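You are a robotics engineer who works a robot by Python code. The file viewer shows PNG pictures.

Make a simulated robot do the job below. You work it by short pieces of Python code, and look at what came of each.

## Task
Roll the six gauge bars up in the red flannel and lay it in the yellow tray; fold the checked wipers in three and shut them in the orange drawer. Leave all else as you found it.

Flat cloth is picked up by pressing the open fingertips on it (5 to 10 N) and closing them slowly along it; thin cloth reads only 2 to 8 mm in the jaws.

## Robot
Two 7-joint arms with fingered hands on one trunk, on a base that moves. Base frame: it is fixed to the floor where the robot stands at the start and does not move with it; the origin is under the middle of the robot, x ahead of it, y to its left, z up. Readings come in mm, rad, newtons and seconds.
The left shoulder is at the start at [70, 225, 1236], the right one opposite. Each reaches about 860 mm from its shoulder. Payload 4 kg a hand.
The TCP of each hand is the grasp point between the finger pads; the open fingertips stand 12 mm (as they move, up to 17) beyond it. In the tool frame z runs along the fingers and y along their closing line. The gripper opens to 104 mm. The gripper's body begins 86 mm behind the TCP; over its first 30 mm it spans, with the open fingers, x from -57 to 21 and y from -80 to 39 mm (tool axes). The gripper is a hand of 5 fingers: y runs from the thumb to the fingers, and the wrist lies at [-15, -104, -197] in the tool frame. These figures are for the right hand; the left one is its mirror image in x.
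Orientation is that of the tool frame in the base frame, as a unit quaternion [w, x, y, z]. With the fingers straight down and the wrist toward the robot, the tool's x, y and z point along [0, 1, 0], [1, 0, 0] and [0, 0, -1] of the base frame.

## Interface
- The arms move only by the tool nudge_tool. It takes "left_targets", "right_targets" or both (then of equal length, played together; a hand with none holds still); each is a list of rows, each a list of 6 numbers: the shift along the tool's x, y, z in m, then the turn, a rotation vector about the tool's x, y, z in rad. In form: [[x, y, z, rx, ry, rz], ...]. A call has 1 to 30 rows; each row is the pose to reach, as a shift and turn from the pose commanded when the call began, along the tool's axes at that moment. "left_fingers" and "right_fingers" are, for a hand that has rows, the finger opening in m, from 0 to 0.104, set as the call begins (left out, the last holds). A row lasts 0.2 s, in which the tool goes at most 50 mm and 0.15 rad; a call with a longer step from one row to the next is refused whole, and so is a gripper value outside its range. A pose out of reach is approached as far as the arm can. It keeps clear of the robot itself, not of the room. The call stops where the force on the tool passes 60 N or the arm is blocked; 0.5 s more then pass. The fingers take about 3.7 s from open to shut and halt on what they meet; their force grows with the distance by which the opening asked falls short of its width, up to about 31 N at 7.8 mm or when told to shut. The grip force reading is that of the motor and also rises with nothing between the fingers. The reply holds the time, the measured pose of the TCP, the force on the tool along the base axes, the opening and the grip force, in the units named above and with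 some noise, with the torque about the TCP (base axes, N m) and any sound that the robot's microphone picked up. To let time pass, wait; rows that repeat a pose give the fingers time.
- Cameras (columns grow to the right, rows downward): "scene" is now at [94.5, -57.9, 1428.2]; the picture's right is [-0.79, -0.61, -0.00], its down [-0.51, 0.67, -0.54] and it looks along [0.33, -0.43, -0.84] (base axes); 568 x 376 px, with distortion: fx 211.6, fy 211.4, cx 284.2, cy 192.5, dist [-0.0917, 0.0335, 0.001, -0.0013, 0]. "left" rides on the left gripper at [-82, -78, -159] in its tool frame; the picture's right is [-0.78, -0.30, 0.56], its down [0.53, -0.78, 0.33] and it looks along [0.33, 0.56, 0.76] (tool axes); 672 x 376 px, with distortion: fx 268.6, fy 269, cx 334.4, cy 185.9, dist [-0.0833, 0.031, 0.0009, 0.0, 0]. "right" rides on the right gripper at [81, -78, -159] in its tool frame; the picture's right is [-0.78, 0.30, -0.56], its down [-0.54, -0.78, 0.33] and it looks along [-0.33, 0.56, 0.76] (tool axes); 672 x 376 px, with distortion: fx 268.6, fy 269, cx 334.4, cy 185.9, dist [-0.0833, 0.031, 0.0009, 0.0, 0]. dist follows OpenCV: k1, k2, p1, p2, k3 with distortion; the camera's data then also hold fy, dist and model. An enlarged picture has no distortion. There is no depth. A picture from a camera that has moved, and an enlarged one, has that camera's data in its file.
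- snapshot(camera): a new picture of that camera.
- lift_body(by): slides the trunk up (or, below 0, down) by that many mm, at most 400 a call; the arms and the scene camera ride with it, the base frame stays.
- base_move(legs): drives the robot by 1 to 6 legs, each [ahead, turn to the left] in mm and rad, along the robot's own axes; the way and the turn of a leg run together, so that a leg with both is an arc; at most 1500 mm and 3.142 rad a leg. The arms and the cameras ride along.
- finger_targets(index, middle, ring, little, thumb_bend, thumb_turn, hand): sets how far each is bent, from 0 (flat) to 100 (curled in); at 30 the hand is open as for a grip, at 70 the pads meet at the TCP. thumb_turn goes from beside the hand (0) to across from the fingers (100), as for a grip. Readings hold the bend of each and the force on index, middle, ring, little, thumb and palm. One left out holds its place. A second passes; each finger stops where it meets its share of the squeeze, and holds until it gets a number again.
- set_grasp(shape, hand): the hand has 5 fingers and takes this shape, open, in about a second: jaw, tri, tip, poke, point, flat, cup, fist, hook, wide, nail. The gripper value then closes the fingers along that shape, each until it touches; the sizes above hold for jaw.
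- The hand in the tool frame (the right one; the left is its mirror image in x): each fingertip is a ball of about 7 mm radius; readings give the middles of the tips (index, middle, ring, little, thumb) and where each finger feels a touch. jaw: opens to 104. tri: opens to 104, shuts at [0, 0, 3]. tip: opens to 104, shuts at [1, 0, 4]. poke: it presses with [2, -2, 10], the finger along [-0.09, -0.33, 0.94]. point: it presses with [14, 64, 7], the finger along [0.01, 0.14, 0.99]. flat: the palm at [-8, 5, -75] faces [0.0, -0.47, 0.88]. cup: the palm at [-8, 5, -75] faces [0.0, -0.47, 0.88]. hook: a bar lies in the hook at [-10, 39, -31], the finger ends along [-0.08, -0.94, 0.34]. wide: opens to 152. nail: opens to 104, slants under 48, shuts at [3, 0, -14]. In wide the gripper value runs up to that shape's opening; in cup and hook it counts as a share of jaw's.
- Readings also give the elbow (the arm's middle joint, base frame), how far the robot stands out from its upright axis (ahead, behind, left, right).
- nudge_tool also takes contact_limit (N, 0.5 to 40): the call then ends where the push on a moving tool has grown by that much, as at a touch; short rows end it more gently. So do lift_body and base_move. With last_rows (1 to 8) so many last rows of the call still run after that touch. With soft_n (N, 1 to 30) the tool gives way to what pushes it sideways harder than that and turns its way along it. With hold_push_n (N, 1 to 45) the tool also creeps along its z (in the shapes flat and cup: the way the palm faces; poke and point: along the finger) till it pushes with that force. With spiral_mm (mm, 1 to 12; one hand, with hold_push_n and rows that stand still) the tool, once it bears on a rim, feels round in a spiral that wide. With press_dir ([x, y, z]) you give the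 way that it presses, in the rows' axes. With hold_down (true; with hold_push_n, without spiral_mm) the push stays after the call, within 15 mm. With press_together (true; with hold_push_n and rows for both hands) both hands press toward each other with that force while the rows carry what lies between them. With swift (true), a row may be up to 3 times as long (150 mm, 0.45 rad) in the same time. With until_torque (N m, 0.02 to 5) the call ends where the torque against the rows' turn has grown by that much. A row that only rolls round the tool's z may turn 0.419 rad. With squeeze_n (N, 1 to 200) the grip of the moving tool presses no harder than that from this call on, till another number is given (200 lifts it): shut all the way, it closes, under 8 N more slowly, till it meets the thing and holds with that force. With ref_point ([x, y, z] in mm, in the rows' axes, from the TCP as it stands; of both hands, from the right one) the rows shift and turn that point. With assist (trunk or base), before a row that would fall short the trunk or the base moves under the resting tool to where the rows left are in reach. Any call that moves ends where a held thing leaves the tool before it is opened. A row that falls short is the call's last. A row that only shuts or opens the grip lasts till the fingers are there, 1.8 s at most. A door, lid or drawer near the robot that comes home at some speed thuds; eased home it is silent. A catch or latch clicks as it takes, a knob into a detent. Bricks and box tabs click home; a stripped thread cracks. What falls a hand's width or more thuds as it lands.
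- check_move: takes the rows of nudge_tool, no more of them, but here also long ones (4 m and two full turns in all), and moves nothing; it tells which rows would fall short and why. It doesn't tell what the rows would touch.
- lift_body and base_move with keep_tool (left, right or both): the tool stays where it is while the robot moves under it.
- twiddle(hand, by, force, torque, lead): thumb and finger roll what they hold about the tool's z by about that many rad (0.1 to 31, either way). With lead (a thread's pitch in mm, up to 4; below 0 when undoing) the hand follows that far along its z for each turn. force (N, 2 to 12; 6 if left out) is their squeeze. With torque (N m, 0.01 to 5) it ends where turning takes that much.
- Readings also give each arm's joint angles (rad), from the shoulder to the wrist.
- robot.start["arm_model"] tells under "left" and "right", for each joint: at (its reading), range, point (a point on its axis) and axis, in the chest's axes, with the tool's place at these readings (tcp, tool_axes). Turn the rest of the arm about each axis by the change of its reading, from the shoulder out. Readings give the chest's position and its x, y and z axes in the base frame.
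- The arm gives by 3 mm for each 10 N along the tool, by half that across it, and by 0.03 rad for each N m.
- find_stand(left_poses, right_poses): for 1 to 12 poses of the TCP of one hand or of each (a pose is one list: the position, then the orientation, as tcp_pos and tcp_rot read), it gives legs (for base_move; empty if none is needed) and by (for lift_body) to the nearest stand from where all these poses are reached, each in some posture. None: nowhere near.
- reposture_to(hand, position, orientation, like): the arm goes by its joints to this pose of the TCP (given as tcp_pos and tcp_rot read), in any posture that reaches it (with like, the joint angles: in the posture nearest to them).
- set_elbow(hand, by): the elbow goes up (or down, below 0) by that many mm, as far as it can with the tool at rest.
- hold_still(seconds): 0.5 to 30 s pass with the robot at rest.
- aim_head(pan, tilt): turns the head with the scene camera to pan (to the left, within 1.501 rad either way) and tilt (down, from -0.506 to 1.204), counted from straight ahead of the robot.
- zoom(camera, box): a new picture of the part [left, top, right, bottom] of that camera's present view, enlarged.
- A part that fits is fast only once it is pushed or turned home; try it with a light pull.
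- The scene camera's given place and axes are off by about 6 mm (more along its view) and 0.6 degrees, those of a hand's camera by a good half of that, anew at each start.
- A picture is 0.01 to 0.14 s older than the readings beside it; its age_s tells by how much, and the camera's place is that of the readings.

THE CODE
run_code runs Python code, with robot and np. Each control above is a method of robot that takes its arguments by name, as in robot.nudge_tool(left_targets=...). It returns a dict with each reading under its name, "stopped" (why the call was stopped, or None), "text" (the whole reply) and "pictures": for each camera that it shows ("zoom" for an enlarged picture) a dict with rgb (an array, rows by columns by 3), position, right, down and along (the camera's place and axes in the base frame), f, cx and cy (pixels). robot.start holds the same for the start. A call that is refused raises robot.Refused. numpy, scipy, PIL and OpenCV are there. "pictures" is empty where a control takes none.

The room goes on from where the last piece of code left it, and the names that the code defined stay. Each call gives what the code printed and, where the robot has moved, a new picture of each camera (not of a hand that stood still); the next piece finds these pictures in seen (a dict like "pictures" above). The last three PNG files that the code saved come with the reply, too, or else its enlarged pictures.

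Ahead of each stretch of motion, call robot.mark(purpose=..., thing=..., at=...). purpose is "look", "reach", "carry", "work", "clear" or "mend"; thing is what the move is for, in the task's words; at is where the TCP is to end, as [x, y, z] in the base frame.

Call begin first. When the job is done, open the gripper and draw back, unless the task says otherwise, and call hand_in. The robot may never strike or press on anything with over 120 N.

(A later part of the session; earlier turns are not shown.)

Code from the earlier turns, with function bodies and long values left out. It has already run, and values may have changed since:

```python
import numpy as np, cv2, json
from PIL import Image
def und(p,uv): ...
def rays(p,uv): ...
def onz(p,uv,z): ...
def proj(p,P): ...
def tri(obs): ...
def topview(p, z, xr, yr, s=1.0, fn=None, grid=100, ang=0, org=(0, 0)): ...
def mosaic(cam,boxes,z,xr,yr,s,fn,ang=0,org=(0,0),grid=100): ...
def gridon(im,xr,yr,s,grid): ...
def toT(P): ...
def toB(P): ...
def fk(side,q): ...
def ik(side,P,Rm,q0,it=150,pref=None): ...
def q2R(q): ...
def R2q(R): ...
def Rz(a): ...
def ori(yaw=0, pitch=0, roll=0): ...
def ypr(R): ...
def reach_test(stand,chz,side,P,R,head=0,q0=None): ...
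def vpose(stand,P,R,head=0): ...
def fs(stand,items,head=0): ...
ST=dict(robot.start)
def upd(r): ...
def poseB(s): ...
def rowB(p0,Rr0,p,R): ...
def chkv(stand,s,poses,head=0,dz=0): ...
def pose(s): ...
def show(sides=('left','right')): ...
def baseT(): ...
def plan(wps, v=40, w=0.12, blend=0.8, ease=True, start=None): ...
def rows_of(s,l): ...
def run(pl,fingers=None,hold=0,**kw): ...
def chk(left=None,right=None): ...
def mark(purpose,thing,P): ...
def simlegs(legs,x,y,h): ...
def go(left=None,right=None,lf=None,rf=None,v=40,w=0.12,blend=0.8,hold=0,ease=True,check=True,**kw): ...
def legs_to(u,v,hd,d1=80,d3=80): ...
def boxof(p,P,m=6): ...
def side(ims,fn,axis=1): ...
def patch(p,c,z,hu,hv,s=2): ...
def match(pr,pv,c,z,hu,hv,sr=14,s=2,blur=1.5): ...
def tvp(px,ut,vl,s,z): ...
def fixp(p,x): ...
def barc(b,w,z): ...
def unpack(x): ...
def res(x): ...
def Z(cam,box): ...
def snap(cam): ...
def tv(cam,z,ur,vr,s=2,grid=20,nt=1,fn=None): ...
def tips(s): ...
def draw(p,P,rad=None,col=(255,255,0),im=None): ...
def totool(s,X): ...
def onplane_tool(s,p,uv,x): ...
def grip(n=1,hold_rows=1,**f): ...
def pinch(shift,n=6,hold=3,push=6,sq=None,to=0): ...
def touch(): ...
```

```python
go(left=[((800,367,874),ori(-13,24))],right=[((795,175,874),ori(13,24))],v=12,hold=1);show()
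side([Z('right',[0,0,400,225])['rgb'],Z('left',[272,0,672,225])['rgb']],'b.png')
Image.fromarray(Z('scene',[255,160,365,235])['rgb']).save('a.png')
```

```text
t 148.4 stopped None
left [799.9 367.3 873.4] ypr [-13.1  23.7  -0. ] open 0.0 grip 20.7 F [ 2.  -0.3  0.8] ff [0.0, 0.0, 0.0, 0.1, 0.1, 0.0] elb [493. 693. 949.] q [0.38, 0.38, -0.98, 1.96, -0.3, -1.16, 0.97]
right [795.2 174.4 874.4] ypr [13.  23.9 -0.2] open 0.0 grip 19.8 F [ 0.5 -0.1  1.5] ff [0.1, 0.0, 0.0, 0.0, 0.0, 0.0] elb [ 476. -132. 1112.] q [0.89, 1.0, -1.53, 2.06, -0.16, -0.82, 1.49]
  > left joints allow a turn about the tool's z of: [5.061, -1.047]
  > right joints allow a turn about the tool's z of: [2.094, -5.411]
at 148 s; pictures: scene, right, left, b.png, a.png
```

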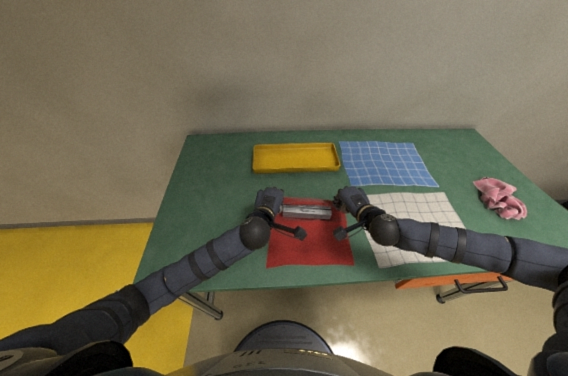

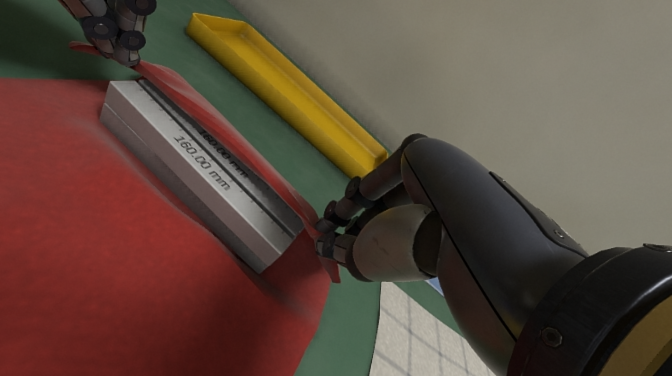

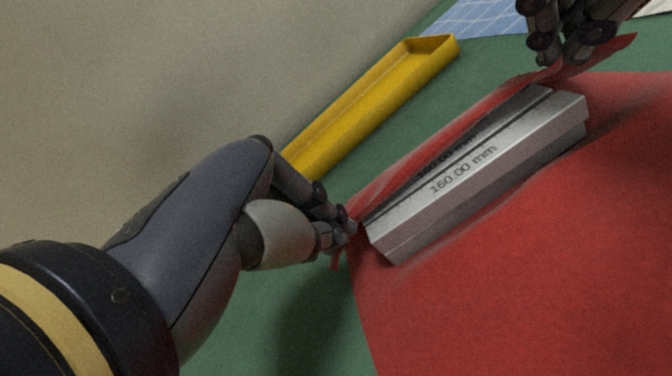

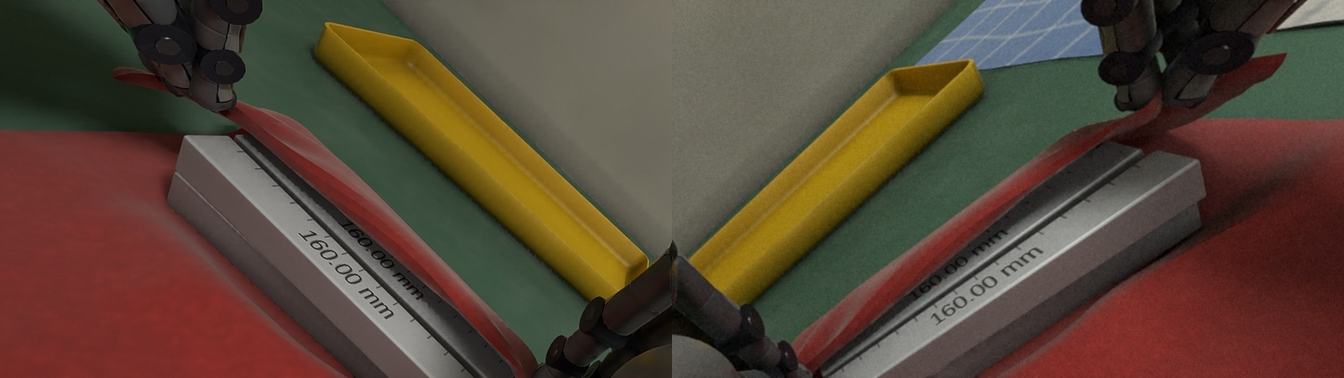

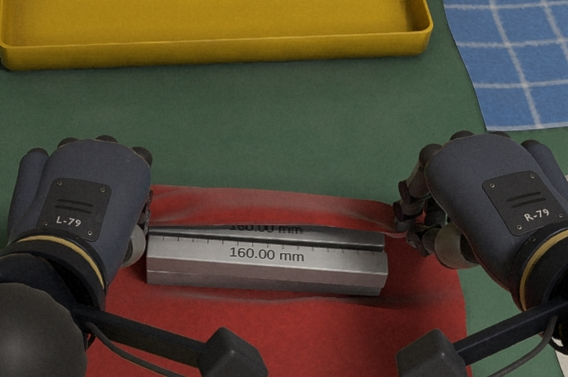

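```python
side([tv('scene',857,(740,900),(130,410),2.5),tv('right',857,(740,900),(130,410),2.5)],'a.png')
Image.fromarray(Z('right',[60,0,220,110])['rgb']).save('b.png')
Image.fromarray(Z('left',[490,0,650,130])['rgb']).save('c.png')
```

```text
at 148 s; pictures: a.png, b.png, c.png
```

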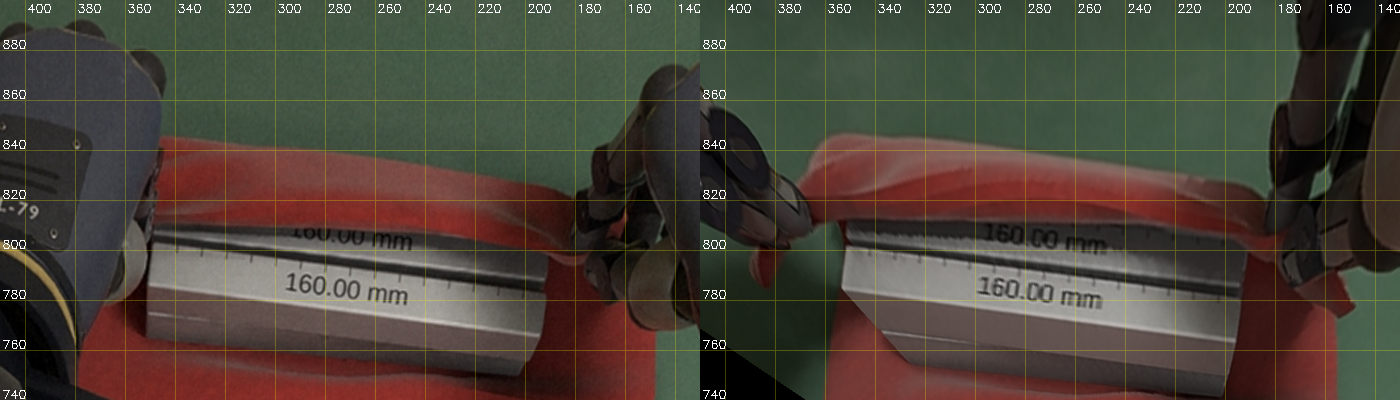

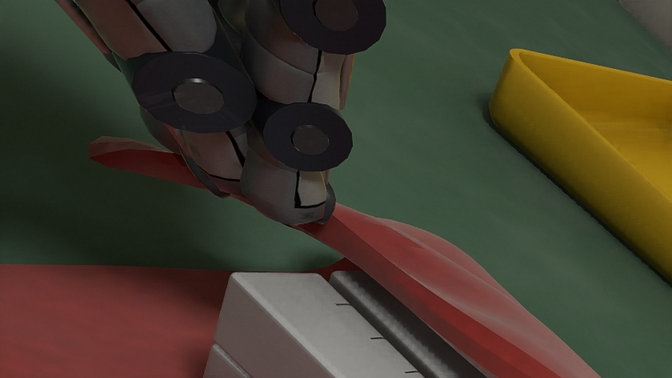

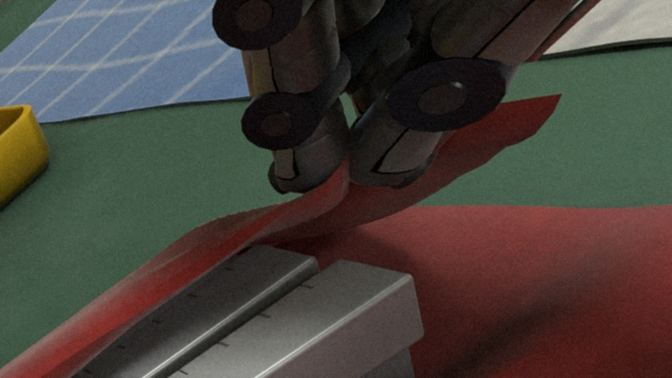

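```python
go(left=[((783,368,871),ori(-13,26))],right=[((794,174,872),ori(13,26))],v=10)
mark('clear','far end of the red flannel',(760,375,905))
grip(left=26,right=26);show()
go(left=[((765,372,880),None),((740,385,915),ori(-13,15))],right=[((775,170,880),None),((740,155,915),ori(13,15))],v=20);show()
Image.fromarray(Z('scene',[255,160,365,235])['rgb']).save('a.png')
```

```text
t 150.7 stopped None
left [782.4 367.4 871.4] ypr [-12.7  25.9  -0.2] open 25.0 grip 0.2 F [1.3 1.5 1.1] ff [0.0, 0.0, 0.0, 0.0, 0.1, 0.0] elb [476. 696. 943.] q [0.33, 0.39, -0.99, 2.0, -0.39, -1.15, 1.01]
right [793.5 173.7 871.5] ypr [12.9 25.9 -0.3] open 27.7 grip 0.1 F [-0.7  0.  -0.4] ff [0.0, 0.0, 0.0, 0.0, 0.1, 0.0] elb [ 471. -132. 1106.] q [0.85, 1.0, -1.52, 2.05, -0.25, -0.81, 1.54]
  > left joints allow a turn about the tool's z of: [5.236, -1.047]
  > right joints allow a turn about the tool's z of: [2.094, -5.411]
t 152.2 stopped None
left [739.8 384.8 914.4] ypr [-13.1  15.1   0.1] open 25.0 grip 0.0 F [ 0.1  0.6 -1. ] ff [0.0, 0.0, 0.1, 0.1, 0.1, 0.0] elb [493. 698. 952.] q [0.38, 0.4, -0.94, 2.21, -0.13, -1.48, 0.86]
right [739.1 154.9 914.3] ypr [13.4 15.2  0.1] open 27.7 grip 0.1 F [-0.4  0.8  0.1] ff [0.0, 0.1, 0.0, 0.1, 0.1, 0.0] elb [ 451. -158. 1158.] q [1.03, 1.16, -1.58, 2.28, 0.16, -0.9, 1.33]
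  > left joints allow a turn about the tool's z of: [4.712, -1.047]
  > right joints allow a turn about the tool's z of: [1.745, -0.698]
at 152 s; pictures: scene, right, left, a.png
```

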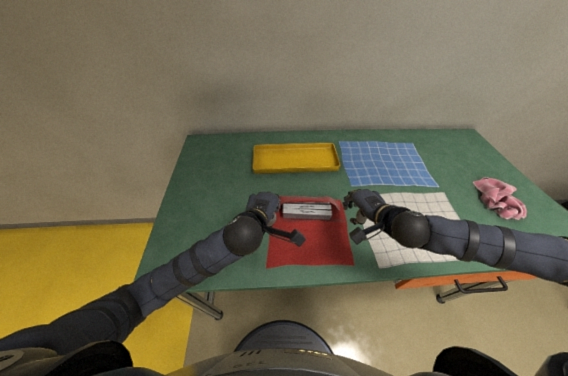

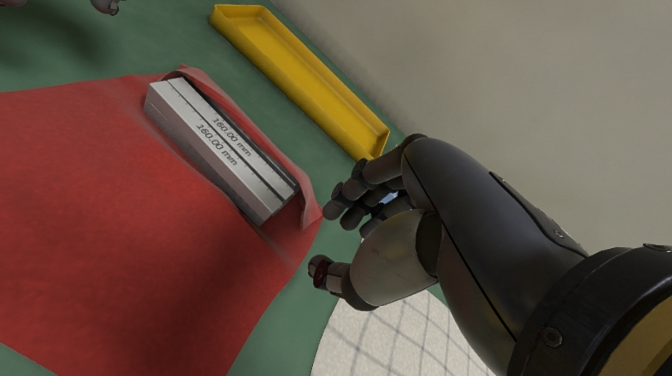

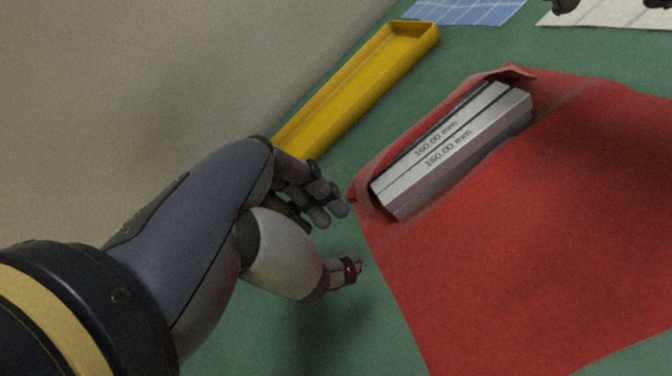

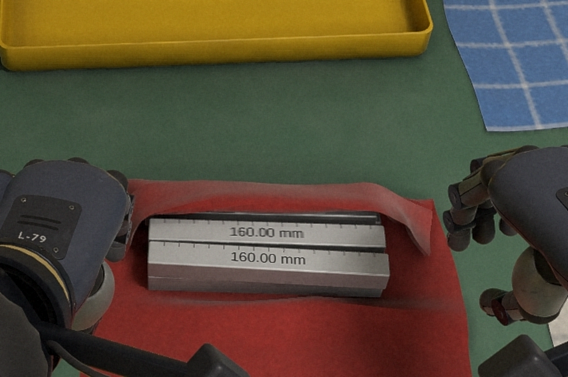

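```python
Image.fromarray(Z('right',[230,150,340,250])['rgb']).save('a.png')
Image.fromarray(Z('left',[335,120,475,235])['rgb']).save('b.png')
tv('scene',857,(740,900),(110,420),4,fn='c.png');
```

```text
at 152 s; pictures: a.png, b.png, c.png
```

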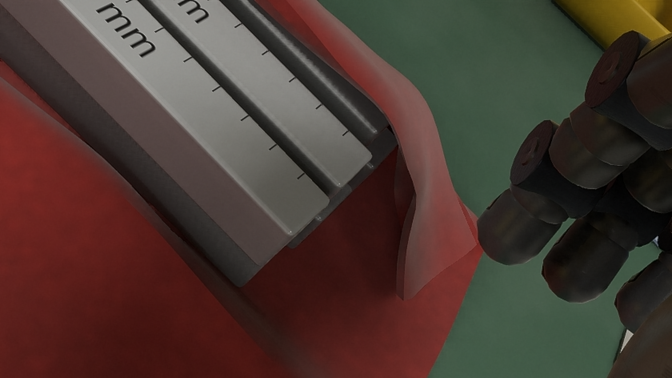

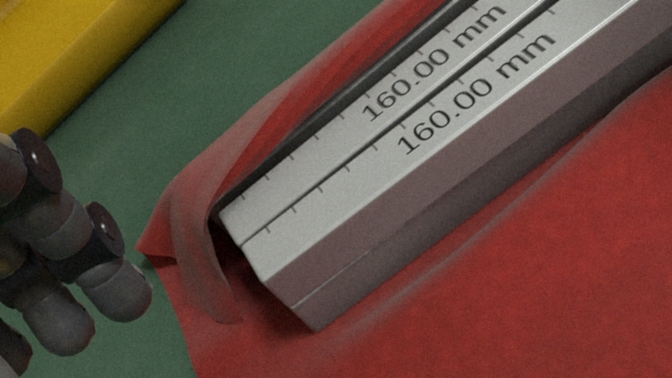

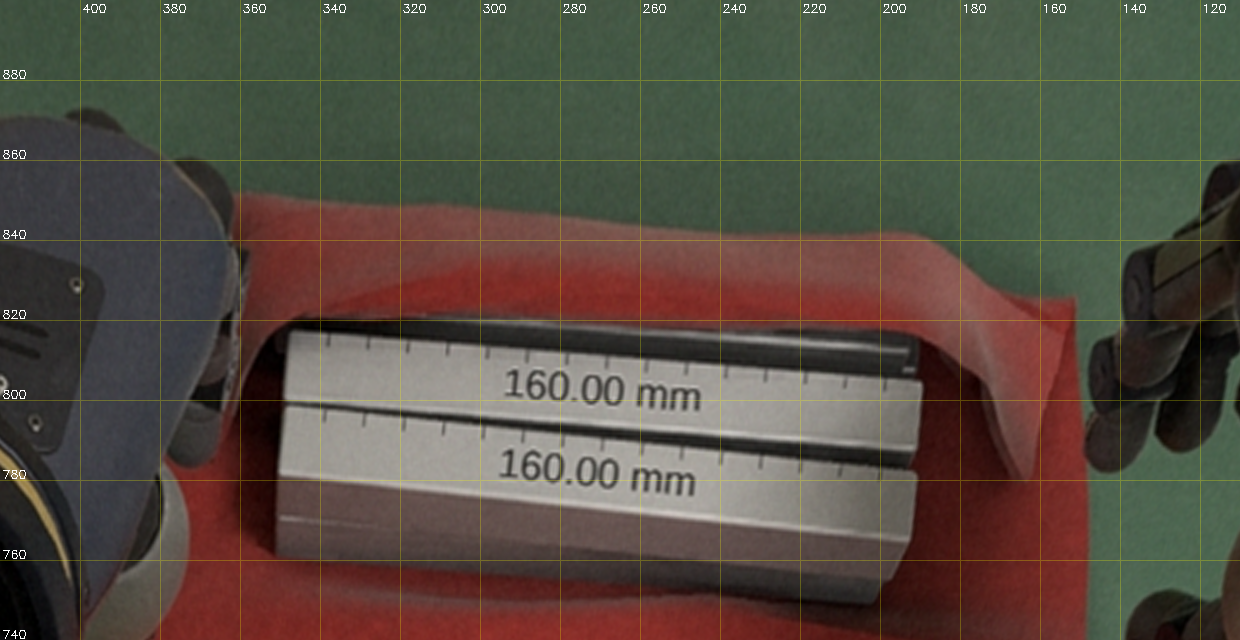

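```python
mark('mend','far edge of the red flannel',(905,385,890))
go(left=[((820,395,915),ori(-18,5)),((905,390,895),ori(-20,-2))],right=[((820,145,915),ori(18,5)),((905,150,895),ori(20,-2))],lf=16,rf=16,v=35);show()
side([tv('left',835,(760,940),(240,440),3),tv('right',835,(760,940),(100,300),3)],'a.png')
```

```text
t 154.1 stopped None
left [905.3 390.5 895.8] ypr [-20.1  -1.9  -0.2] open 16.4 grip 0.0 F [ 0.9  0.1 -0.7] ff [0.1, 0.0, 0.0, 0.1, 0.0, 0.0] elb [ 603.  647. 1015.] q [0.78, 0.25, -0.78, 1.47, 0.45, -1.33, 0.45]
right [905.5 150.4 896. ] ypr [20.1 -1.9  0.2] open 15.6 grip 0.1 F [1.2 0.4 0. ] ff [0.0, 0.1, 0.0, 0.1, 0.0, 0.1] elb [ 579.  -77. 1178.] q [1.36, 0.74, -1.67, 1.47, 1.14, -0.75, 0.52]
  > left joints allow a turn about the tool's z of: [1.571, -1.745]
  > right joints allow a turn about the tool's z of: [2.443, -1.396]
at 154 s; pictures: scene, right, left, a.png
```

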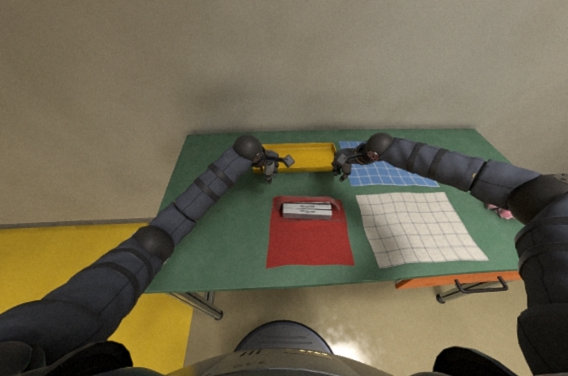

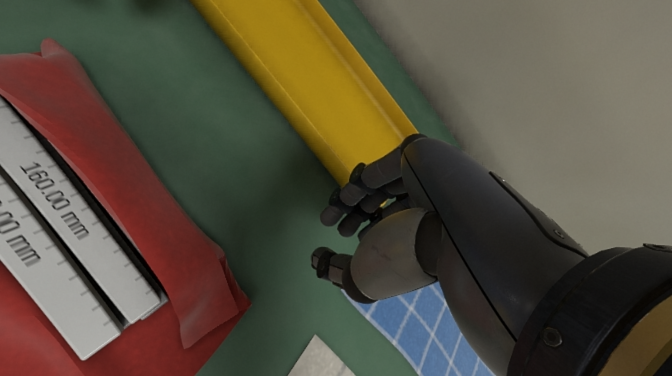

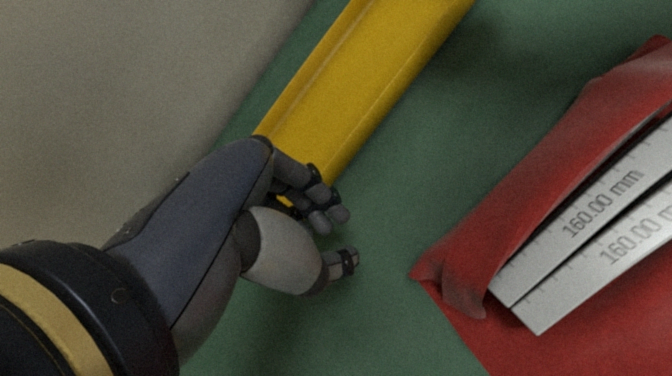

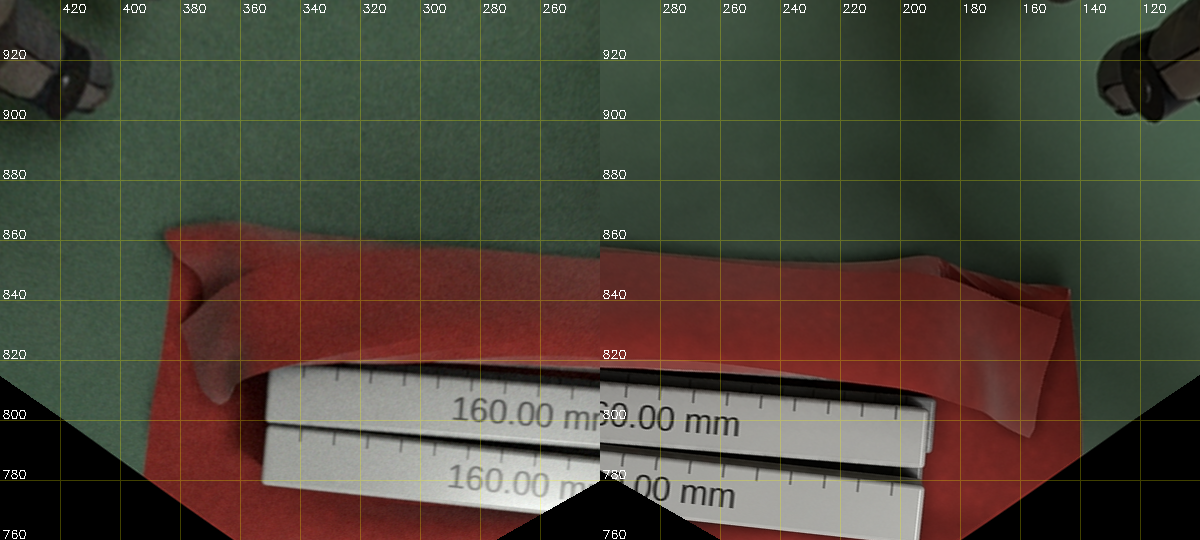

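```python
def enh(im,g=0.6):
    x=im.astype(np.float32)/255;x=x/np.percentile(x,99.5);return (np.clip(x,0,1)**g*255).astype(np.uint8)
side([enh(Z('right',[150,220,280,360])['rgb']),enh(Z('left',[620,20,672,90])['rgb'])],'a.png')
side([enh(Z('left',[400,225,520,330])['rgb']),enh(Z('right',[0,25,110,110])['rgb'])],'b.png')
Image.fromarray(enh(Z('scene',[262,188,352,228])['rgb'])).save('c.png')
```

```text
at 154 s; pictures: a.png, b.png, c.png
```

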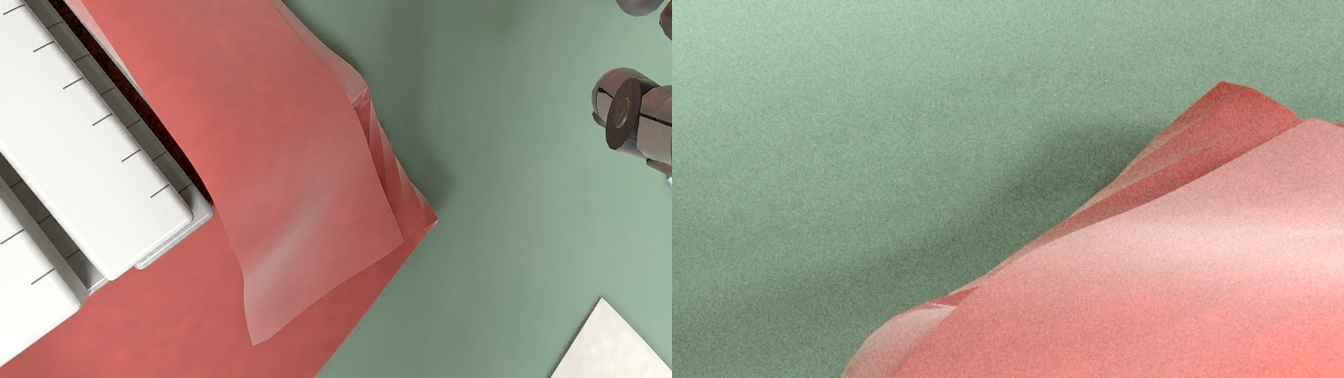

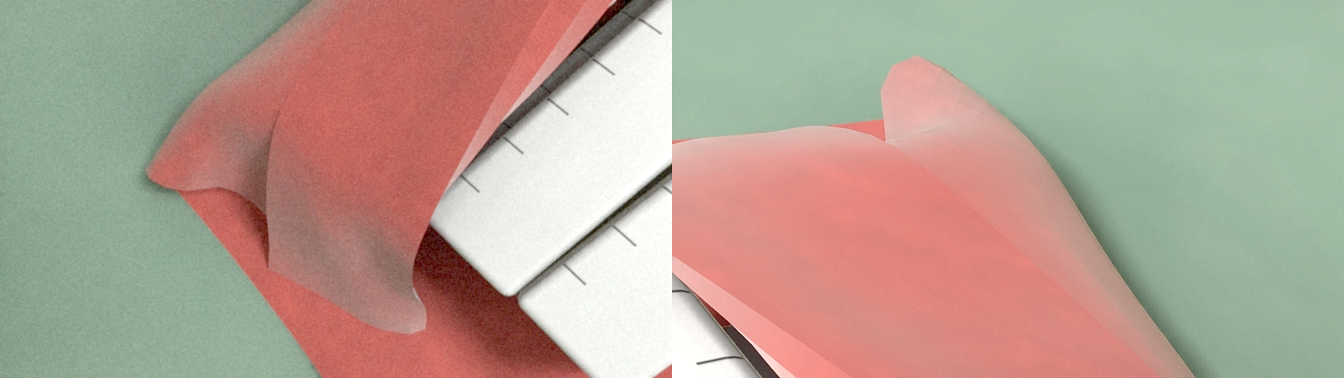

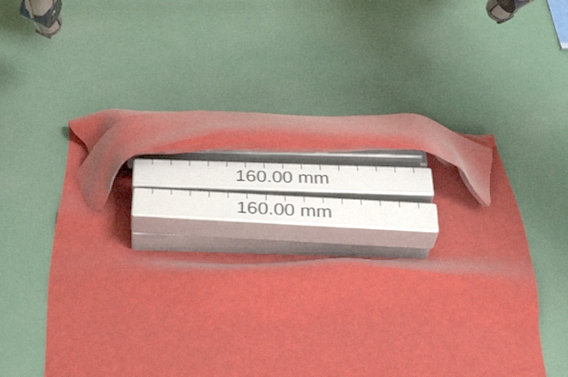

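```python
zr1=Z('right',[150,220,280,360]);zl1=Z('left',[400,225,520,330]);zs1=Z('scene',[320,190,352,218]);zs2=Z('scene',[266,190,298,218]);zl2=Z('left',[620,20,672,90]);zr2=Z('right',[0,25,110,110])
side([enh(zs2['rgb']),enh(zs1['rgb'])],'a.png')
def triT(obs):
    X,e=tri(obs);return toT(X).round(1),e
print(triT([(zr1,(403,243)),(zl2,(640,120))]), triT([(zr1,(437,222)),(zl2,(551,82))]))
print(triT([(zl1,(148,176)),(zr2,(245,57))]))
```

```text
(array([833.9, 146. , 833.2]), array([0.5, 0.5])) (array([844.2, 142.6, 833.1]), array([0.5, 0.5]))
(array([860.9, 384.1, 838.6]), array([0.6, 0.6]))
at 154 s; pictures: a.png
```

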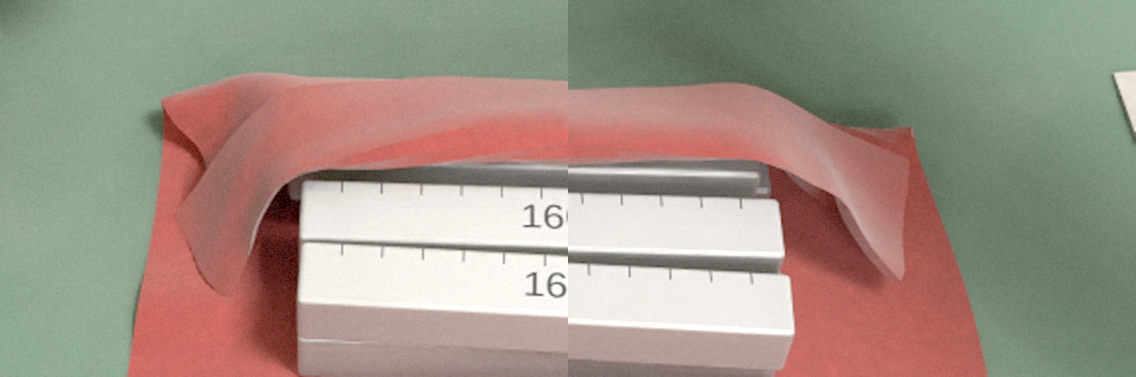

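```python
print('R corner',triT([(zr1,(403,243)),(zs1,(908-568,160))]))
print('R apex',triT([(zr1,(253,345)),(zs1,(901-568,279))]))
print('R basefold',triT([(zr1,(437,222)),(zs1,(912-568,128))]))
print('L corner',triT([(zl1,(268,265)),(zs2,(176,215))]))
print('L apex',triT([(zl1,(422,332)),(zs2,(224,296))]))
print('L basefold',triT([(zl1,(148,176)),(zs2,(162,103))]))
```

```text
R corner (array([833.7, 145. , 831. ]), array([0.4, 0.4]))
R apex (array([794.1, 156.3, 834.5]), array([0.6, 0.6]))
R basefold (array([844. , 141.8, 831.2]), array([0.3, 0.3]))
L corner (array([833.4, 381.3, 821. ]), array([0.9, 0.9]))
L apex (array([805. , 368.7, 824.3]), array([0.2, 0.2]))
L basefold (array([862.9, 384.6, 831.4]), array([1.2, 1.2]))
at 154 s; pictures: none, as the robot has not moved
```

```python
def tcp_for(s,P,R,i=0): return np.array(P,float)-R@np.array(ST[s+'_fingertips'][i])
Rl,Rr=ori(-5,-8),ori(5,-8)
mark('mend','far corners of the red flannel',tcp_for('left',(827,374.5,833),Rl))
go(left=[(tcp_for('left',(829,378,870),Rl),Rl),(tcp_for('left',(827,374.5,838),Rl),Rl)],right=[(tcp_for('right',(831,149,870),Rr),Rr),(tcp_for('right',(829,152,838),Rr),Rr)],v=[30,12])
grip(n=8,left=16,right=16,hold_push_n=3);show();touch();print(tips('left'),tips('right'))
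side([enh(Z('left',[300,170,420,280])['rgb']),enh(Z('right',[252,170,372,280])['rgb'])],'a.png')
side([enh(Z('left',[500,0,660,110])['rgb']),enh(Z('right',[20,0,180,110])['rgb'])],'b.png')
```

```text
t 158.0 stopped None
left [812.4 381.5 835. ] ypr [-4.6 -7.8  0.1] open 16.0 grip 0.1 F [1.2 1.  2.9] ff [0.1, 0.0, 0.0, 0.0, 0.0, 0.0] elb [553. 643. 971.] q [0.59, 0.23, -0.86, 1.66, 0.22, -1.52, 0.83]
right [814.1 143.9 834.1] ypr [ 4.9 -7.8 -0.1] open 15.6 grip 0.0 F [ 1.2 -0.8 -0.7] ff [0.1, 0.0, 0.0, 0.1, 0.1, 0.0] elb [ 549.  -98. 1151.] q [1.22, 0.83, -1.7, 1.74, 0.79, -0.94, 1.06]
  > left joints allow a turn about the tool's z of: [2.443, -1.047]
  > right joints allow a turn about the tool's z of: [2.618, -2.443]
   left_wrist_torque: [0.09, 0.04, -0.04]
   right_wrist_torque: [0.19, -0.08, 0.18]
[[826.35 373.97 829.16]
 [827.85 391.61 828.28]
 [830.37 407.05 833.18]
 [834.81 422.72 844.59]
 [796.15 382.71 834.2 ]] [[827.72 151.16 827.71]
 [829.31 134.34 827.21]
 [831.71 118.19 832.33]
 [837.87 102.87 843.2 ]
 [799.44 143.5  833.08]]
at 158 s; pictures: scene, right, left, a.png, b.png
```

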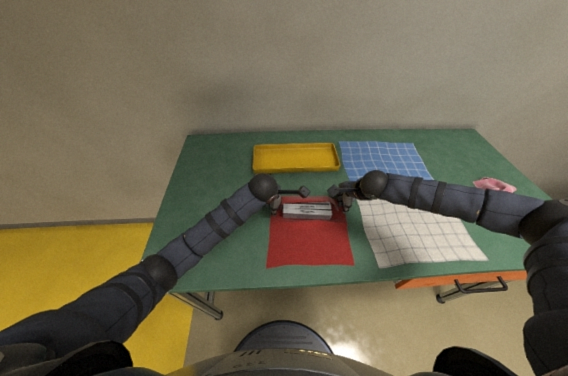

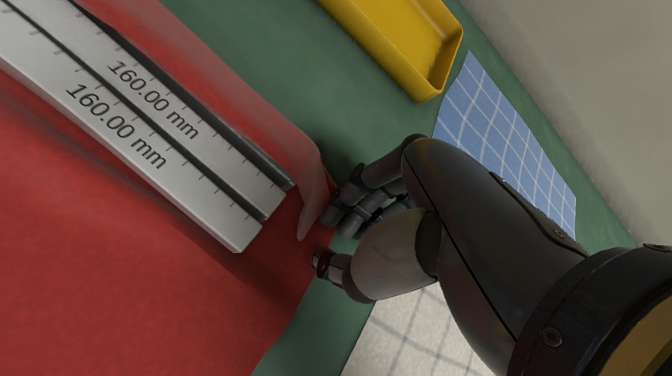

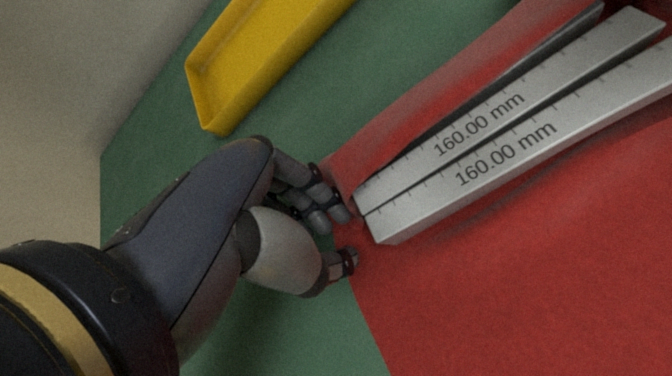

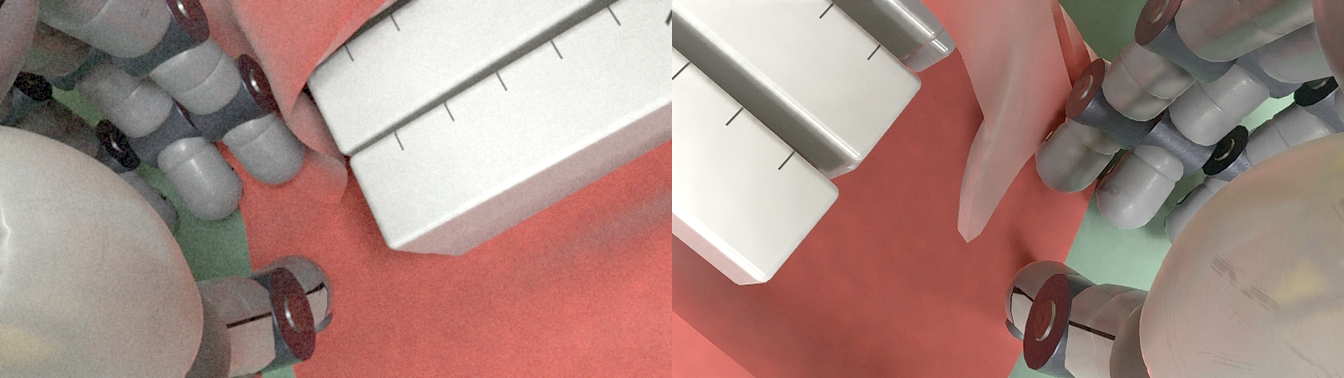

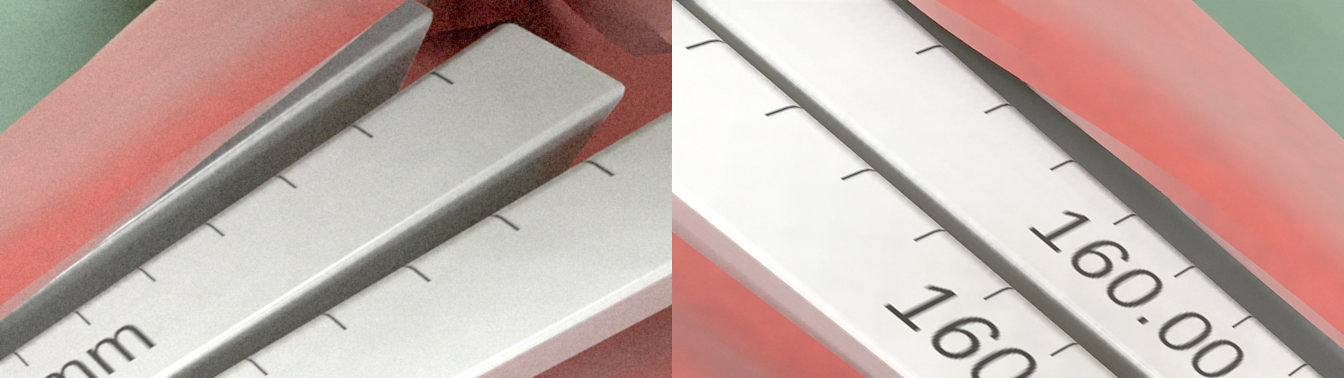

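```python
def dragT(d,n,push,hold=0,fingers=None,**kw):
    a={}
    for s,D in d.items():
        p,R=pose(s);t=R.T@np.array(D,float)/1000
        a[s+'_targets']=[[float(x) for x in t*min(1,(i+1)/n)]+[0,0,0] for i in range(n+hold)]
        if fingers and s in fingers: a[s+'_fingers']=fingers[s]/1000
    return upd(robot.nudge_tool(**a,hold_push_n=push,**kw))
dragT({'left':(22,1,0),'right':(22,0,0)},6,4);show();touch();print(tips('left')[0],tips('right')[0])
side([enh(Z('left',[300,170,420,280])['rgb']),enh(Z('right',[252,170,372,280])['rgb'])],'a.png')
Image.fromarray(enh(Z('scene',[255,180,360,235])['rgb'])).save('b.png')
```

```text
t 159.7 stopped None
left [832.3 381.8 833.7] ypr [-4.7 -7.7 -0.1] open 15.2 grip 0.1 F [-2.1  0.1  6.6] ff [0.0, 0.1, 0.0, 0.1, 0.0, 0.0] elb [563. 636. 977.] q [0.62, 0.21, -0.84, 1.57, 0.23, -1.48, 0.8]
right [833.8 145.  833.3] ypr [ 4.9 -7.6 -0. ] open 16.0 grip 0.0 F [-1.6 -0.4  7. ] ff [0.0, 0.9, 0.1, 0.0, 0.0, 0.1] elb [ 558.  -88. 1149.] q [1.23, 0.78, -1.69, 1.65, 0.83, -0.91, 1.01]
  > left joints allow a turn about the tool's z of: [2.269, -1.222]
  > right joints allow a turn about the tool's z of: [2.443, -2.094]
   left_wrist_torque: [0.04, -0.04, 0.05]
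   right_wrist_torque: [0.18, 0.24, 0.01]
   right_touch: [-, [-7.0, 12.9, 12.1], -, -, -]
[842.85 374.66 829.9 ] [845.42 152.21 828.34]
at 160 s; pictures: scene, right, left, a.png, b.png
```

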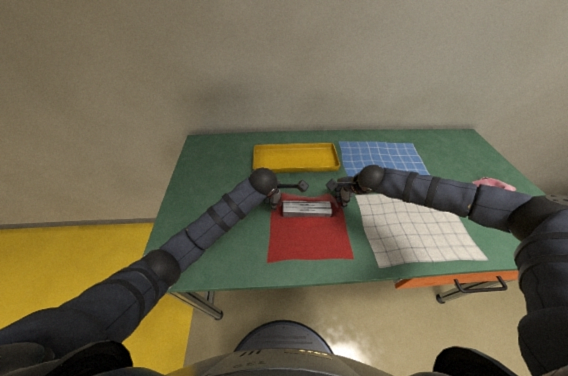

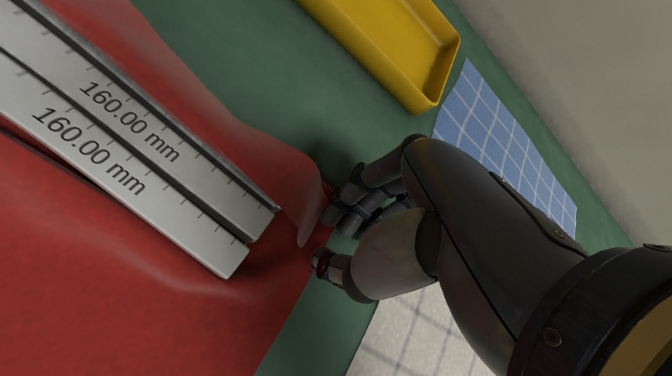

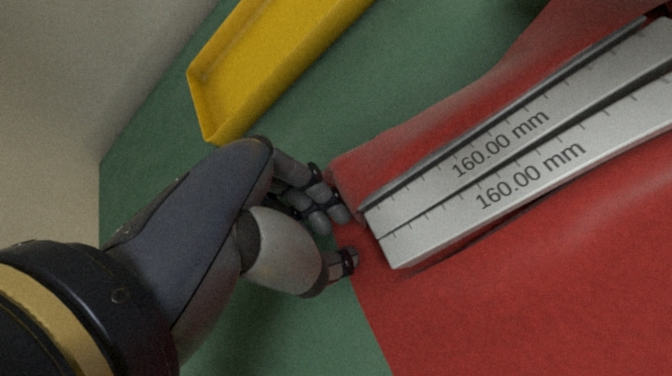

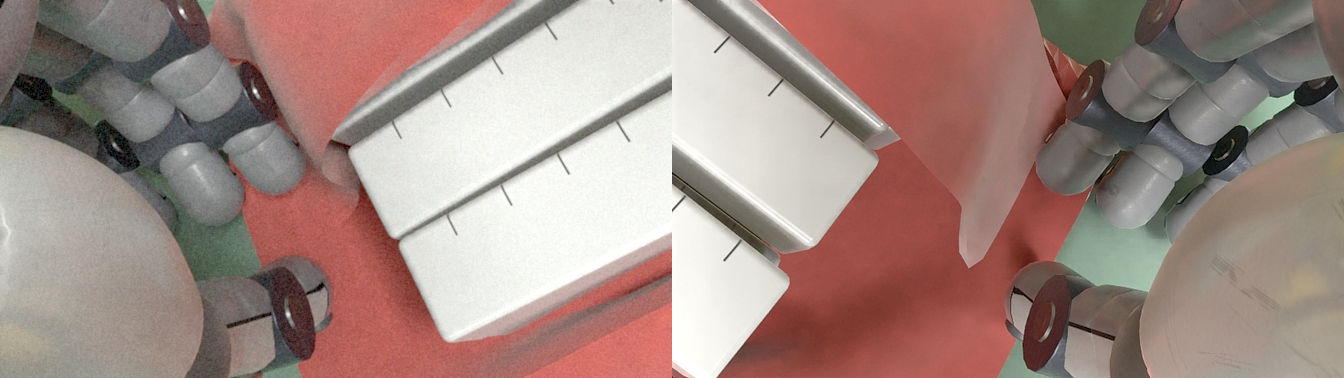

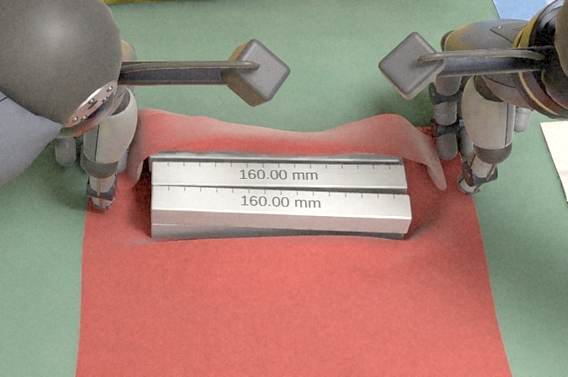

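```python
go(left=[((832,382,856),None),((835,385,885),None),((930,440,890),ori(-25,0))],right=[((833.5,145,856),None),((835,143,885),None),((915,215,890),ori(12,-8))],v=[12,25,35]);show()
side([tv('left',840,(760,940),(130,410),2.5),tv('right',840,(760,940),(130,410),2.5)],'a.png')
Image.fromarray(enh(Z('scene',[255,180,360,235])['rgb'])).save('b.png')
```

```text
t 162.5 stopped None
left [931.7 439.7 886.3] ypr [-25.2  -0.5   0.1] open 15.6 grip 0.1 F [ 1.7 -0.6 -1.4] ff [0.0, 0.0, 0.1, 0.0, 0.1, 0.0] elb [ 599.  677. 1023.] q [0.79, 0.34, -0.74, 1.4, 0.58, -1.2, 0.24]
right [917.4 213.6 886.5] ypr [12.1 -8.3 -0. ] open 16.8 grip 0.0 F [-0.3 -0.9 -0.8] ff [0.0, 0.0, 0.0, 0.1, 0.1, 0.1] elb [ 620.  -16. 1168.] q [1.34, 0.51, -1.64, 1.32, 1.09, -0.95, 0.72]
  > left joints allow a turn about the tool's z of: [1.396, -2.094]
  > right joints allow a turn about the tool's z of: [1.745, -1.222]
at 163 s; pictures: scene, right, left, a.png, b.png
```

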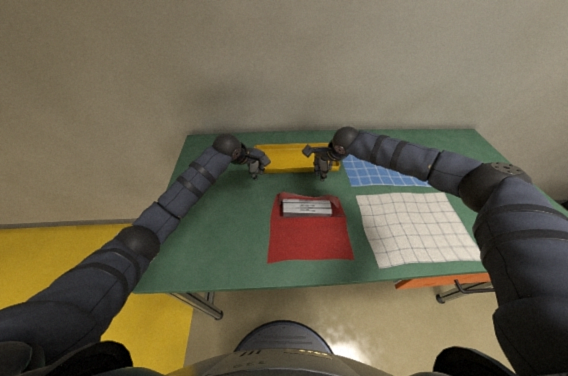

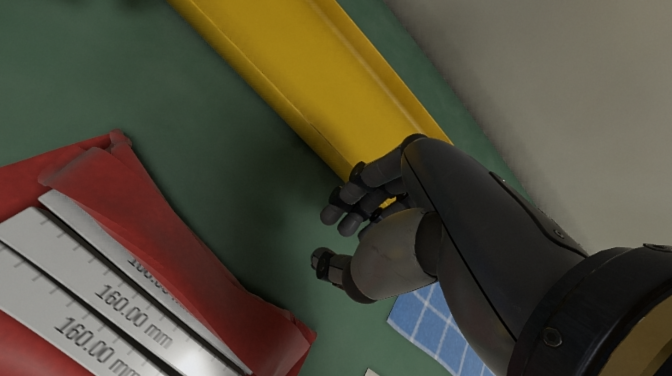

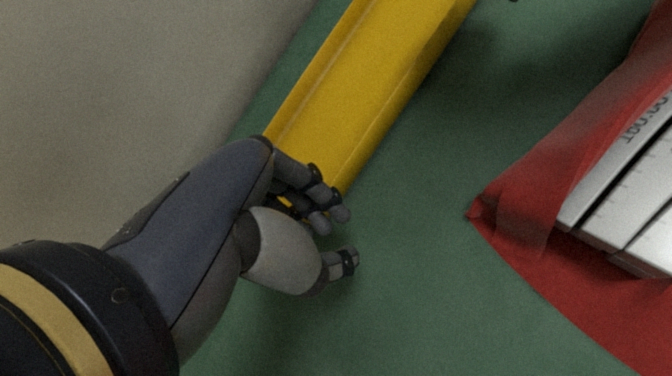

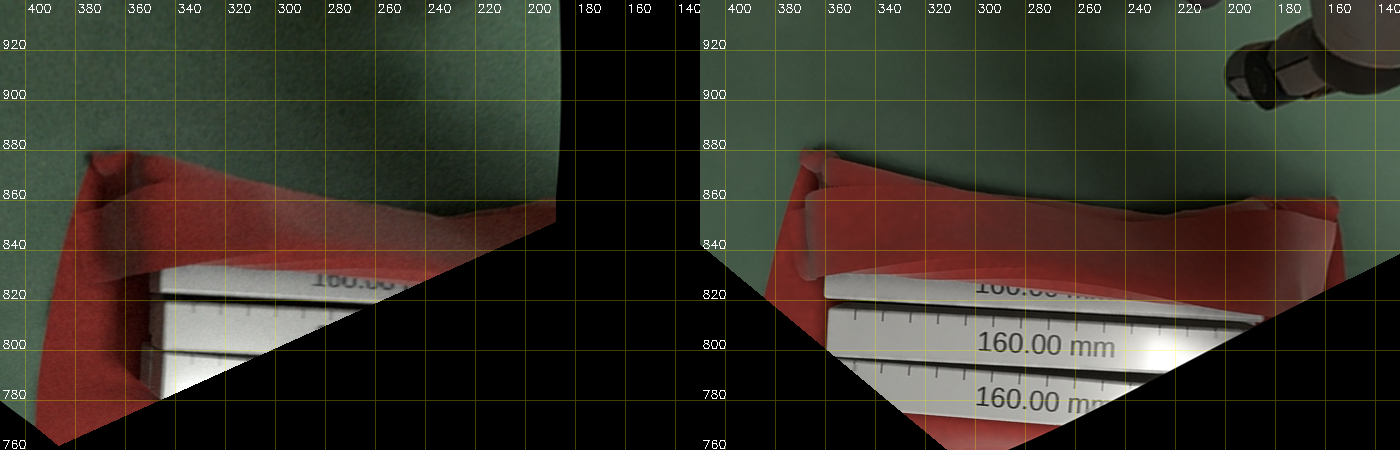

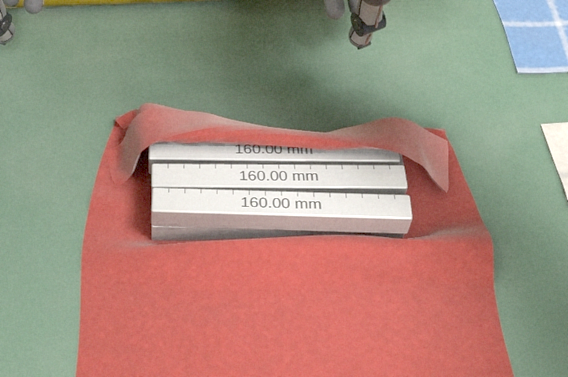

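```python
side([enh(tv('scene',856,(760,900),(170,380),3,10)),enh(tv('right',856,(760,900),(170,380),3,10))],'a.png')
print(toT(snap('right')['position']),toT(snap('scene')['position']))
```

```text
[ 843.6   282.32 1054.38] [ 405.96  364.75 1439.38]
at 163 s; pictures: a.png
```

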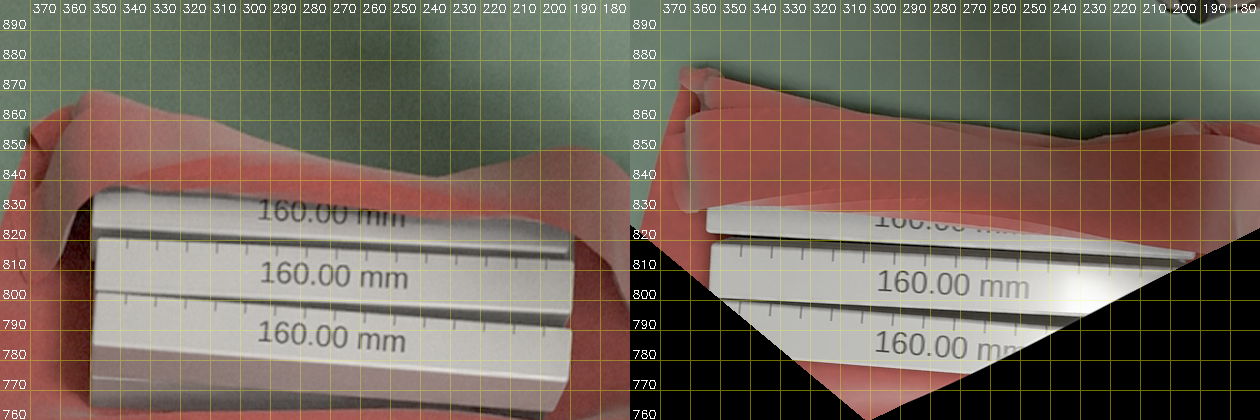

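```python
Rr=ori(-3,-25);tipo=np.array([6,58.5,3.5])
def tf(P,R,o=tipo): return np.array(P,float)-R@o
chk(right=[(tf((855,279,885),Rr),Rr),(tf((858,279,829),Rr),Rr),(tf((945,279,829),Rr),Rr)])
mark('mend','hem of the red flannel',tf((858,279,829),Rr))
go(right=[(tf((865,275,895),Rr),Rr),(tf((853,279,872),Rr),Rr)],rf=104,v=[20,8],w=0.07,hold=5);show(['right']);print(tips('right'))
side([enh(Z('right',[250,130,450,280])['rgb']),enh(Z('left',[470,0,672,260])['rgb'])],'a.png')
```

```text
chk: every row is in reach
t 165.9 stopped None
right [801.4 276.  899.7] ypr [ -3.  -24.9   0.1] open 104.9 grip 0.1 F [ 0.9 -0.7  0.6] ff [0.1, 0.0, 0.0, 0.0, 0.0, 0.0] elb [ 630.   -1. 1173.] q [1.37, 0.46, -1.63, 1.58, 1.19, -1.33, 1.18]
  > right joints allow a turn about the tool's z of: [1.745, -2.094]
[[852.81 279.15 872.57]
 [852.61 262.14 871.44]
 [854.46 244.71 874.52]
 [857.11 231.51 892.89]
 [745.7  278.44 922.72]]
at 166 s; pictures: scene, right, a.png
```

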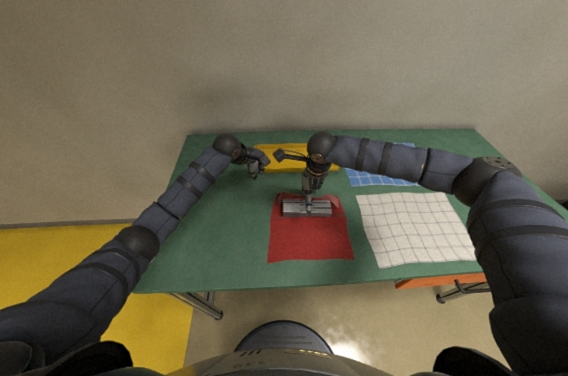

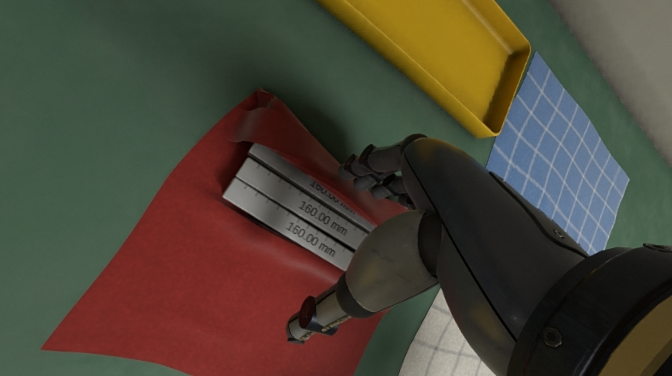

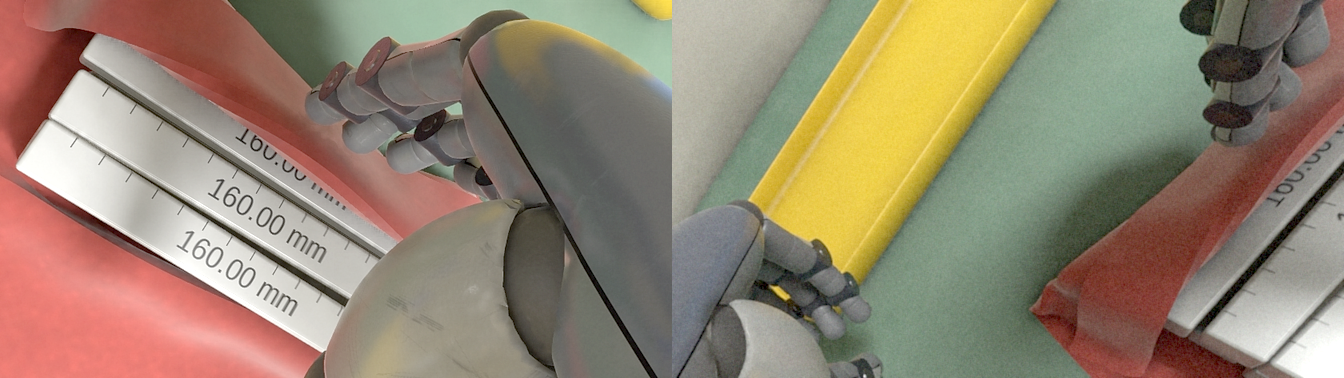

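```python
a=Z('right',[330,145,380,195]);b=Z('left',[660-60,60,672,115])
side([draw(a,tips('right')[:2],7,im=enh(a['rgb'])),draw(b,tips('right')[:2],7,im=enh(b['rgb']))],'a.png')
print(toT(a['position']),toT(b['position']))
```

```text
[ 798.36  358.31 1077.48] [ 823.84  397.78 1047.02]
at 166 s; pictures: a.png
```

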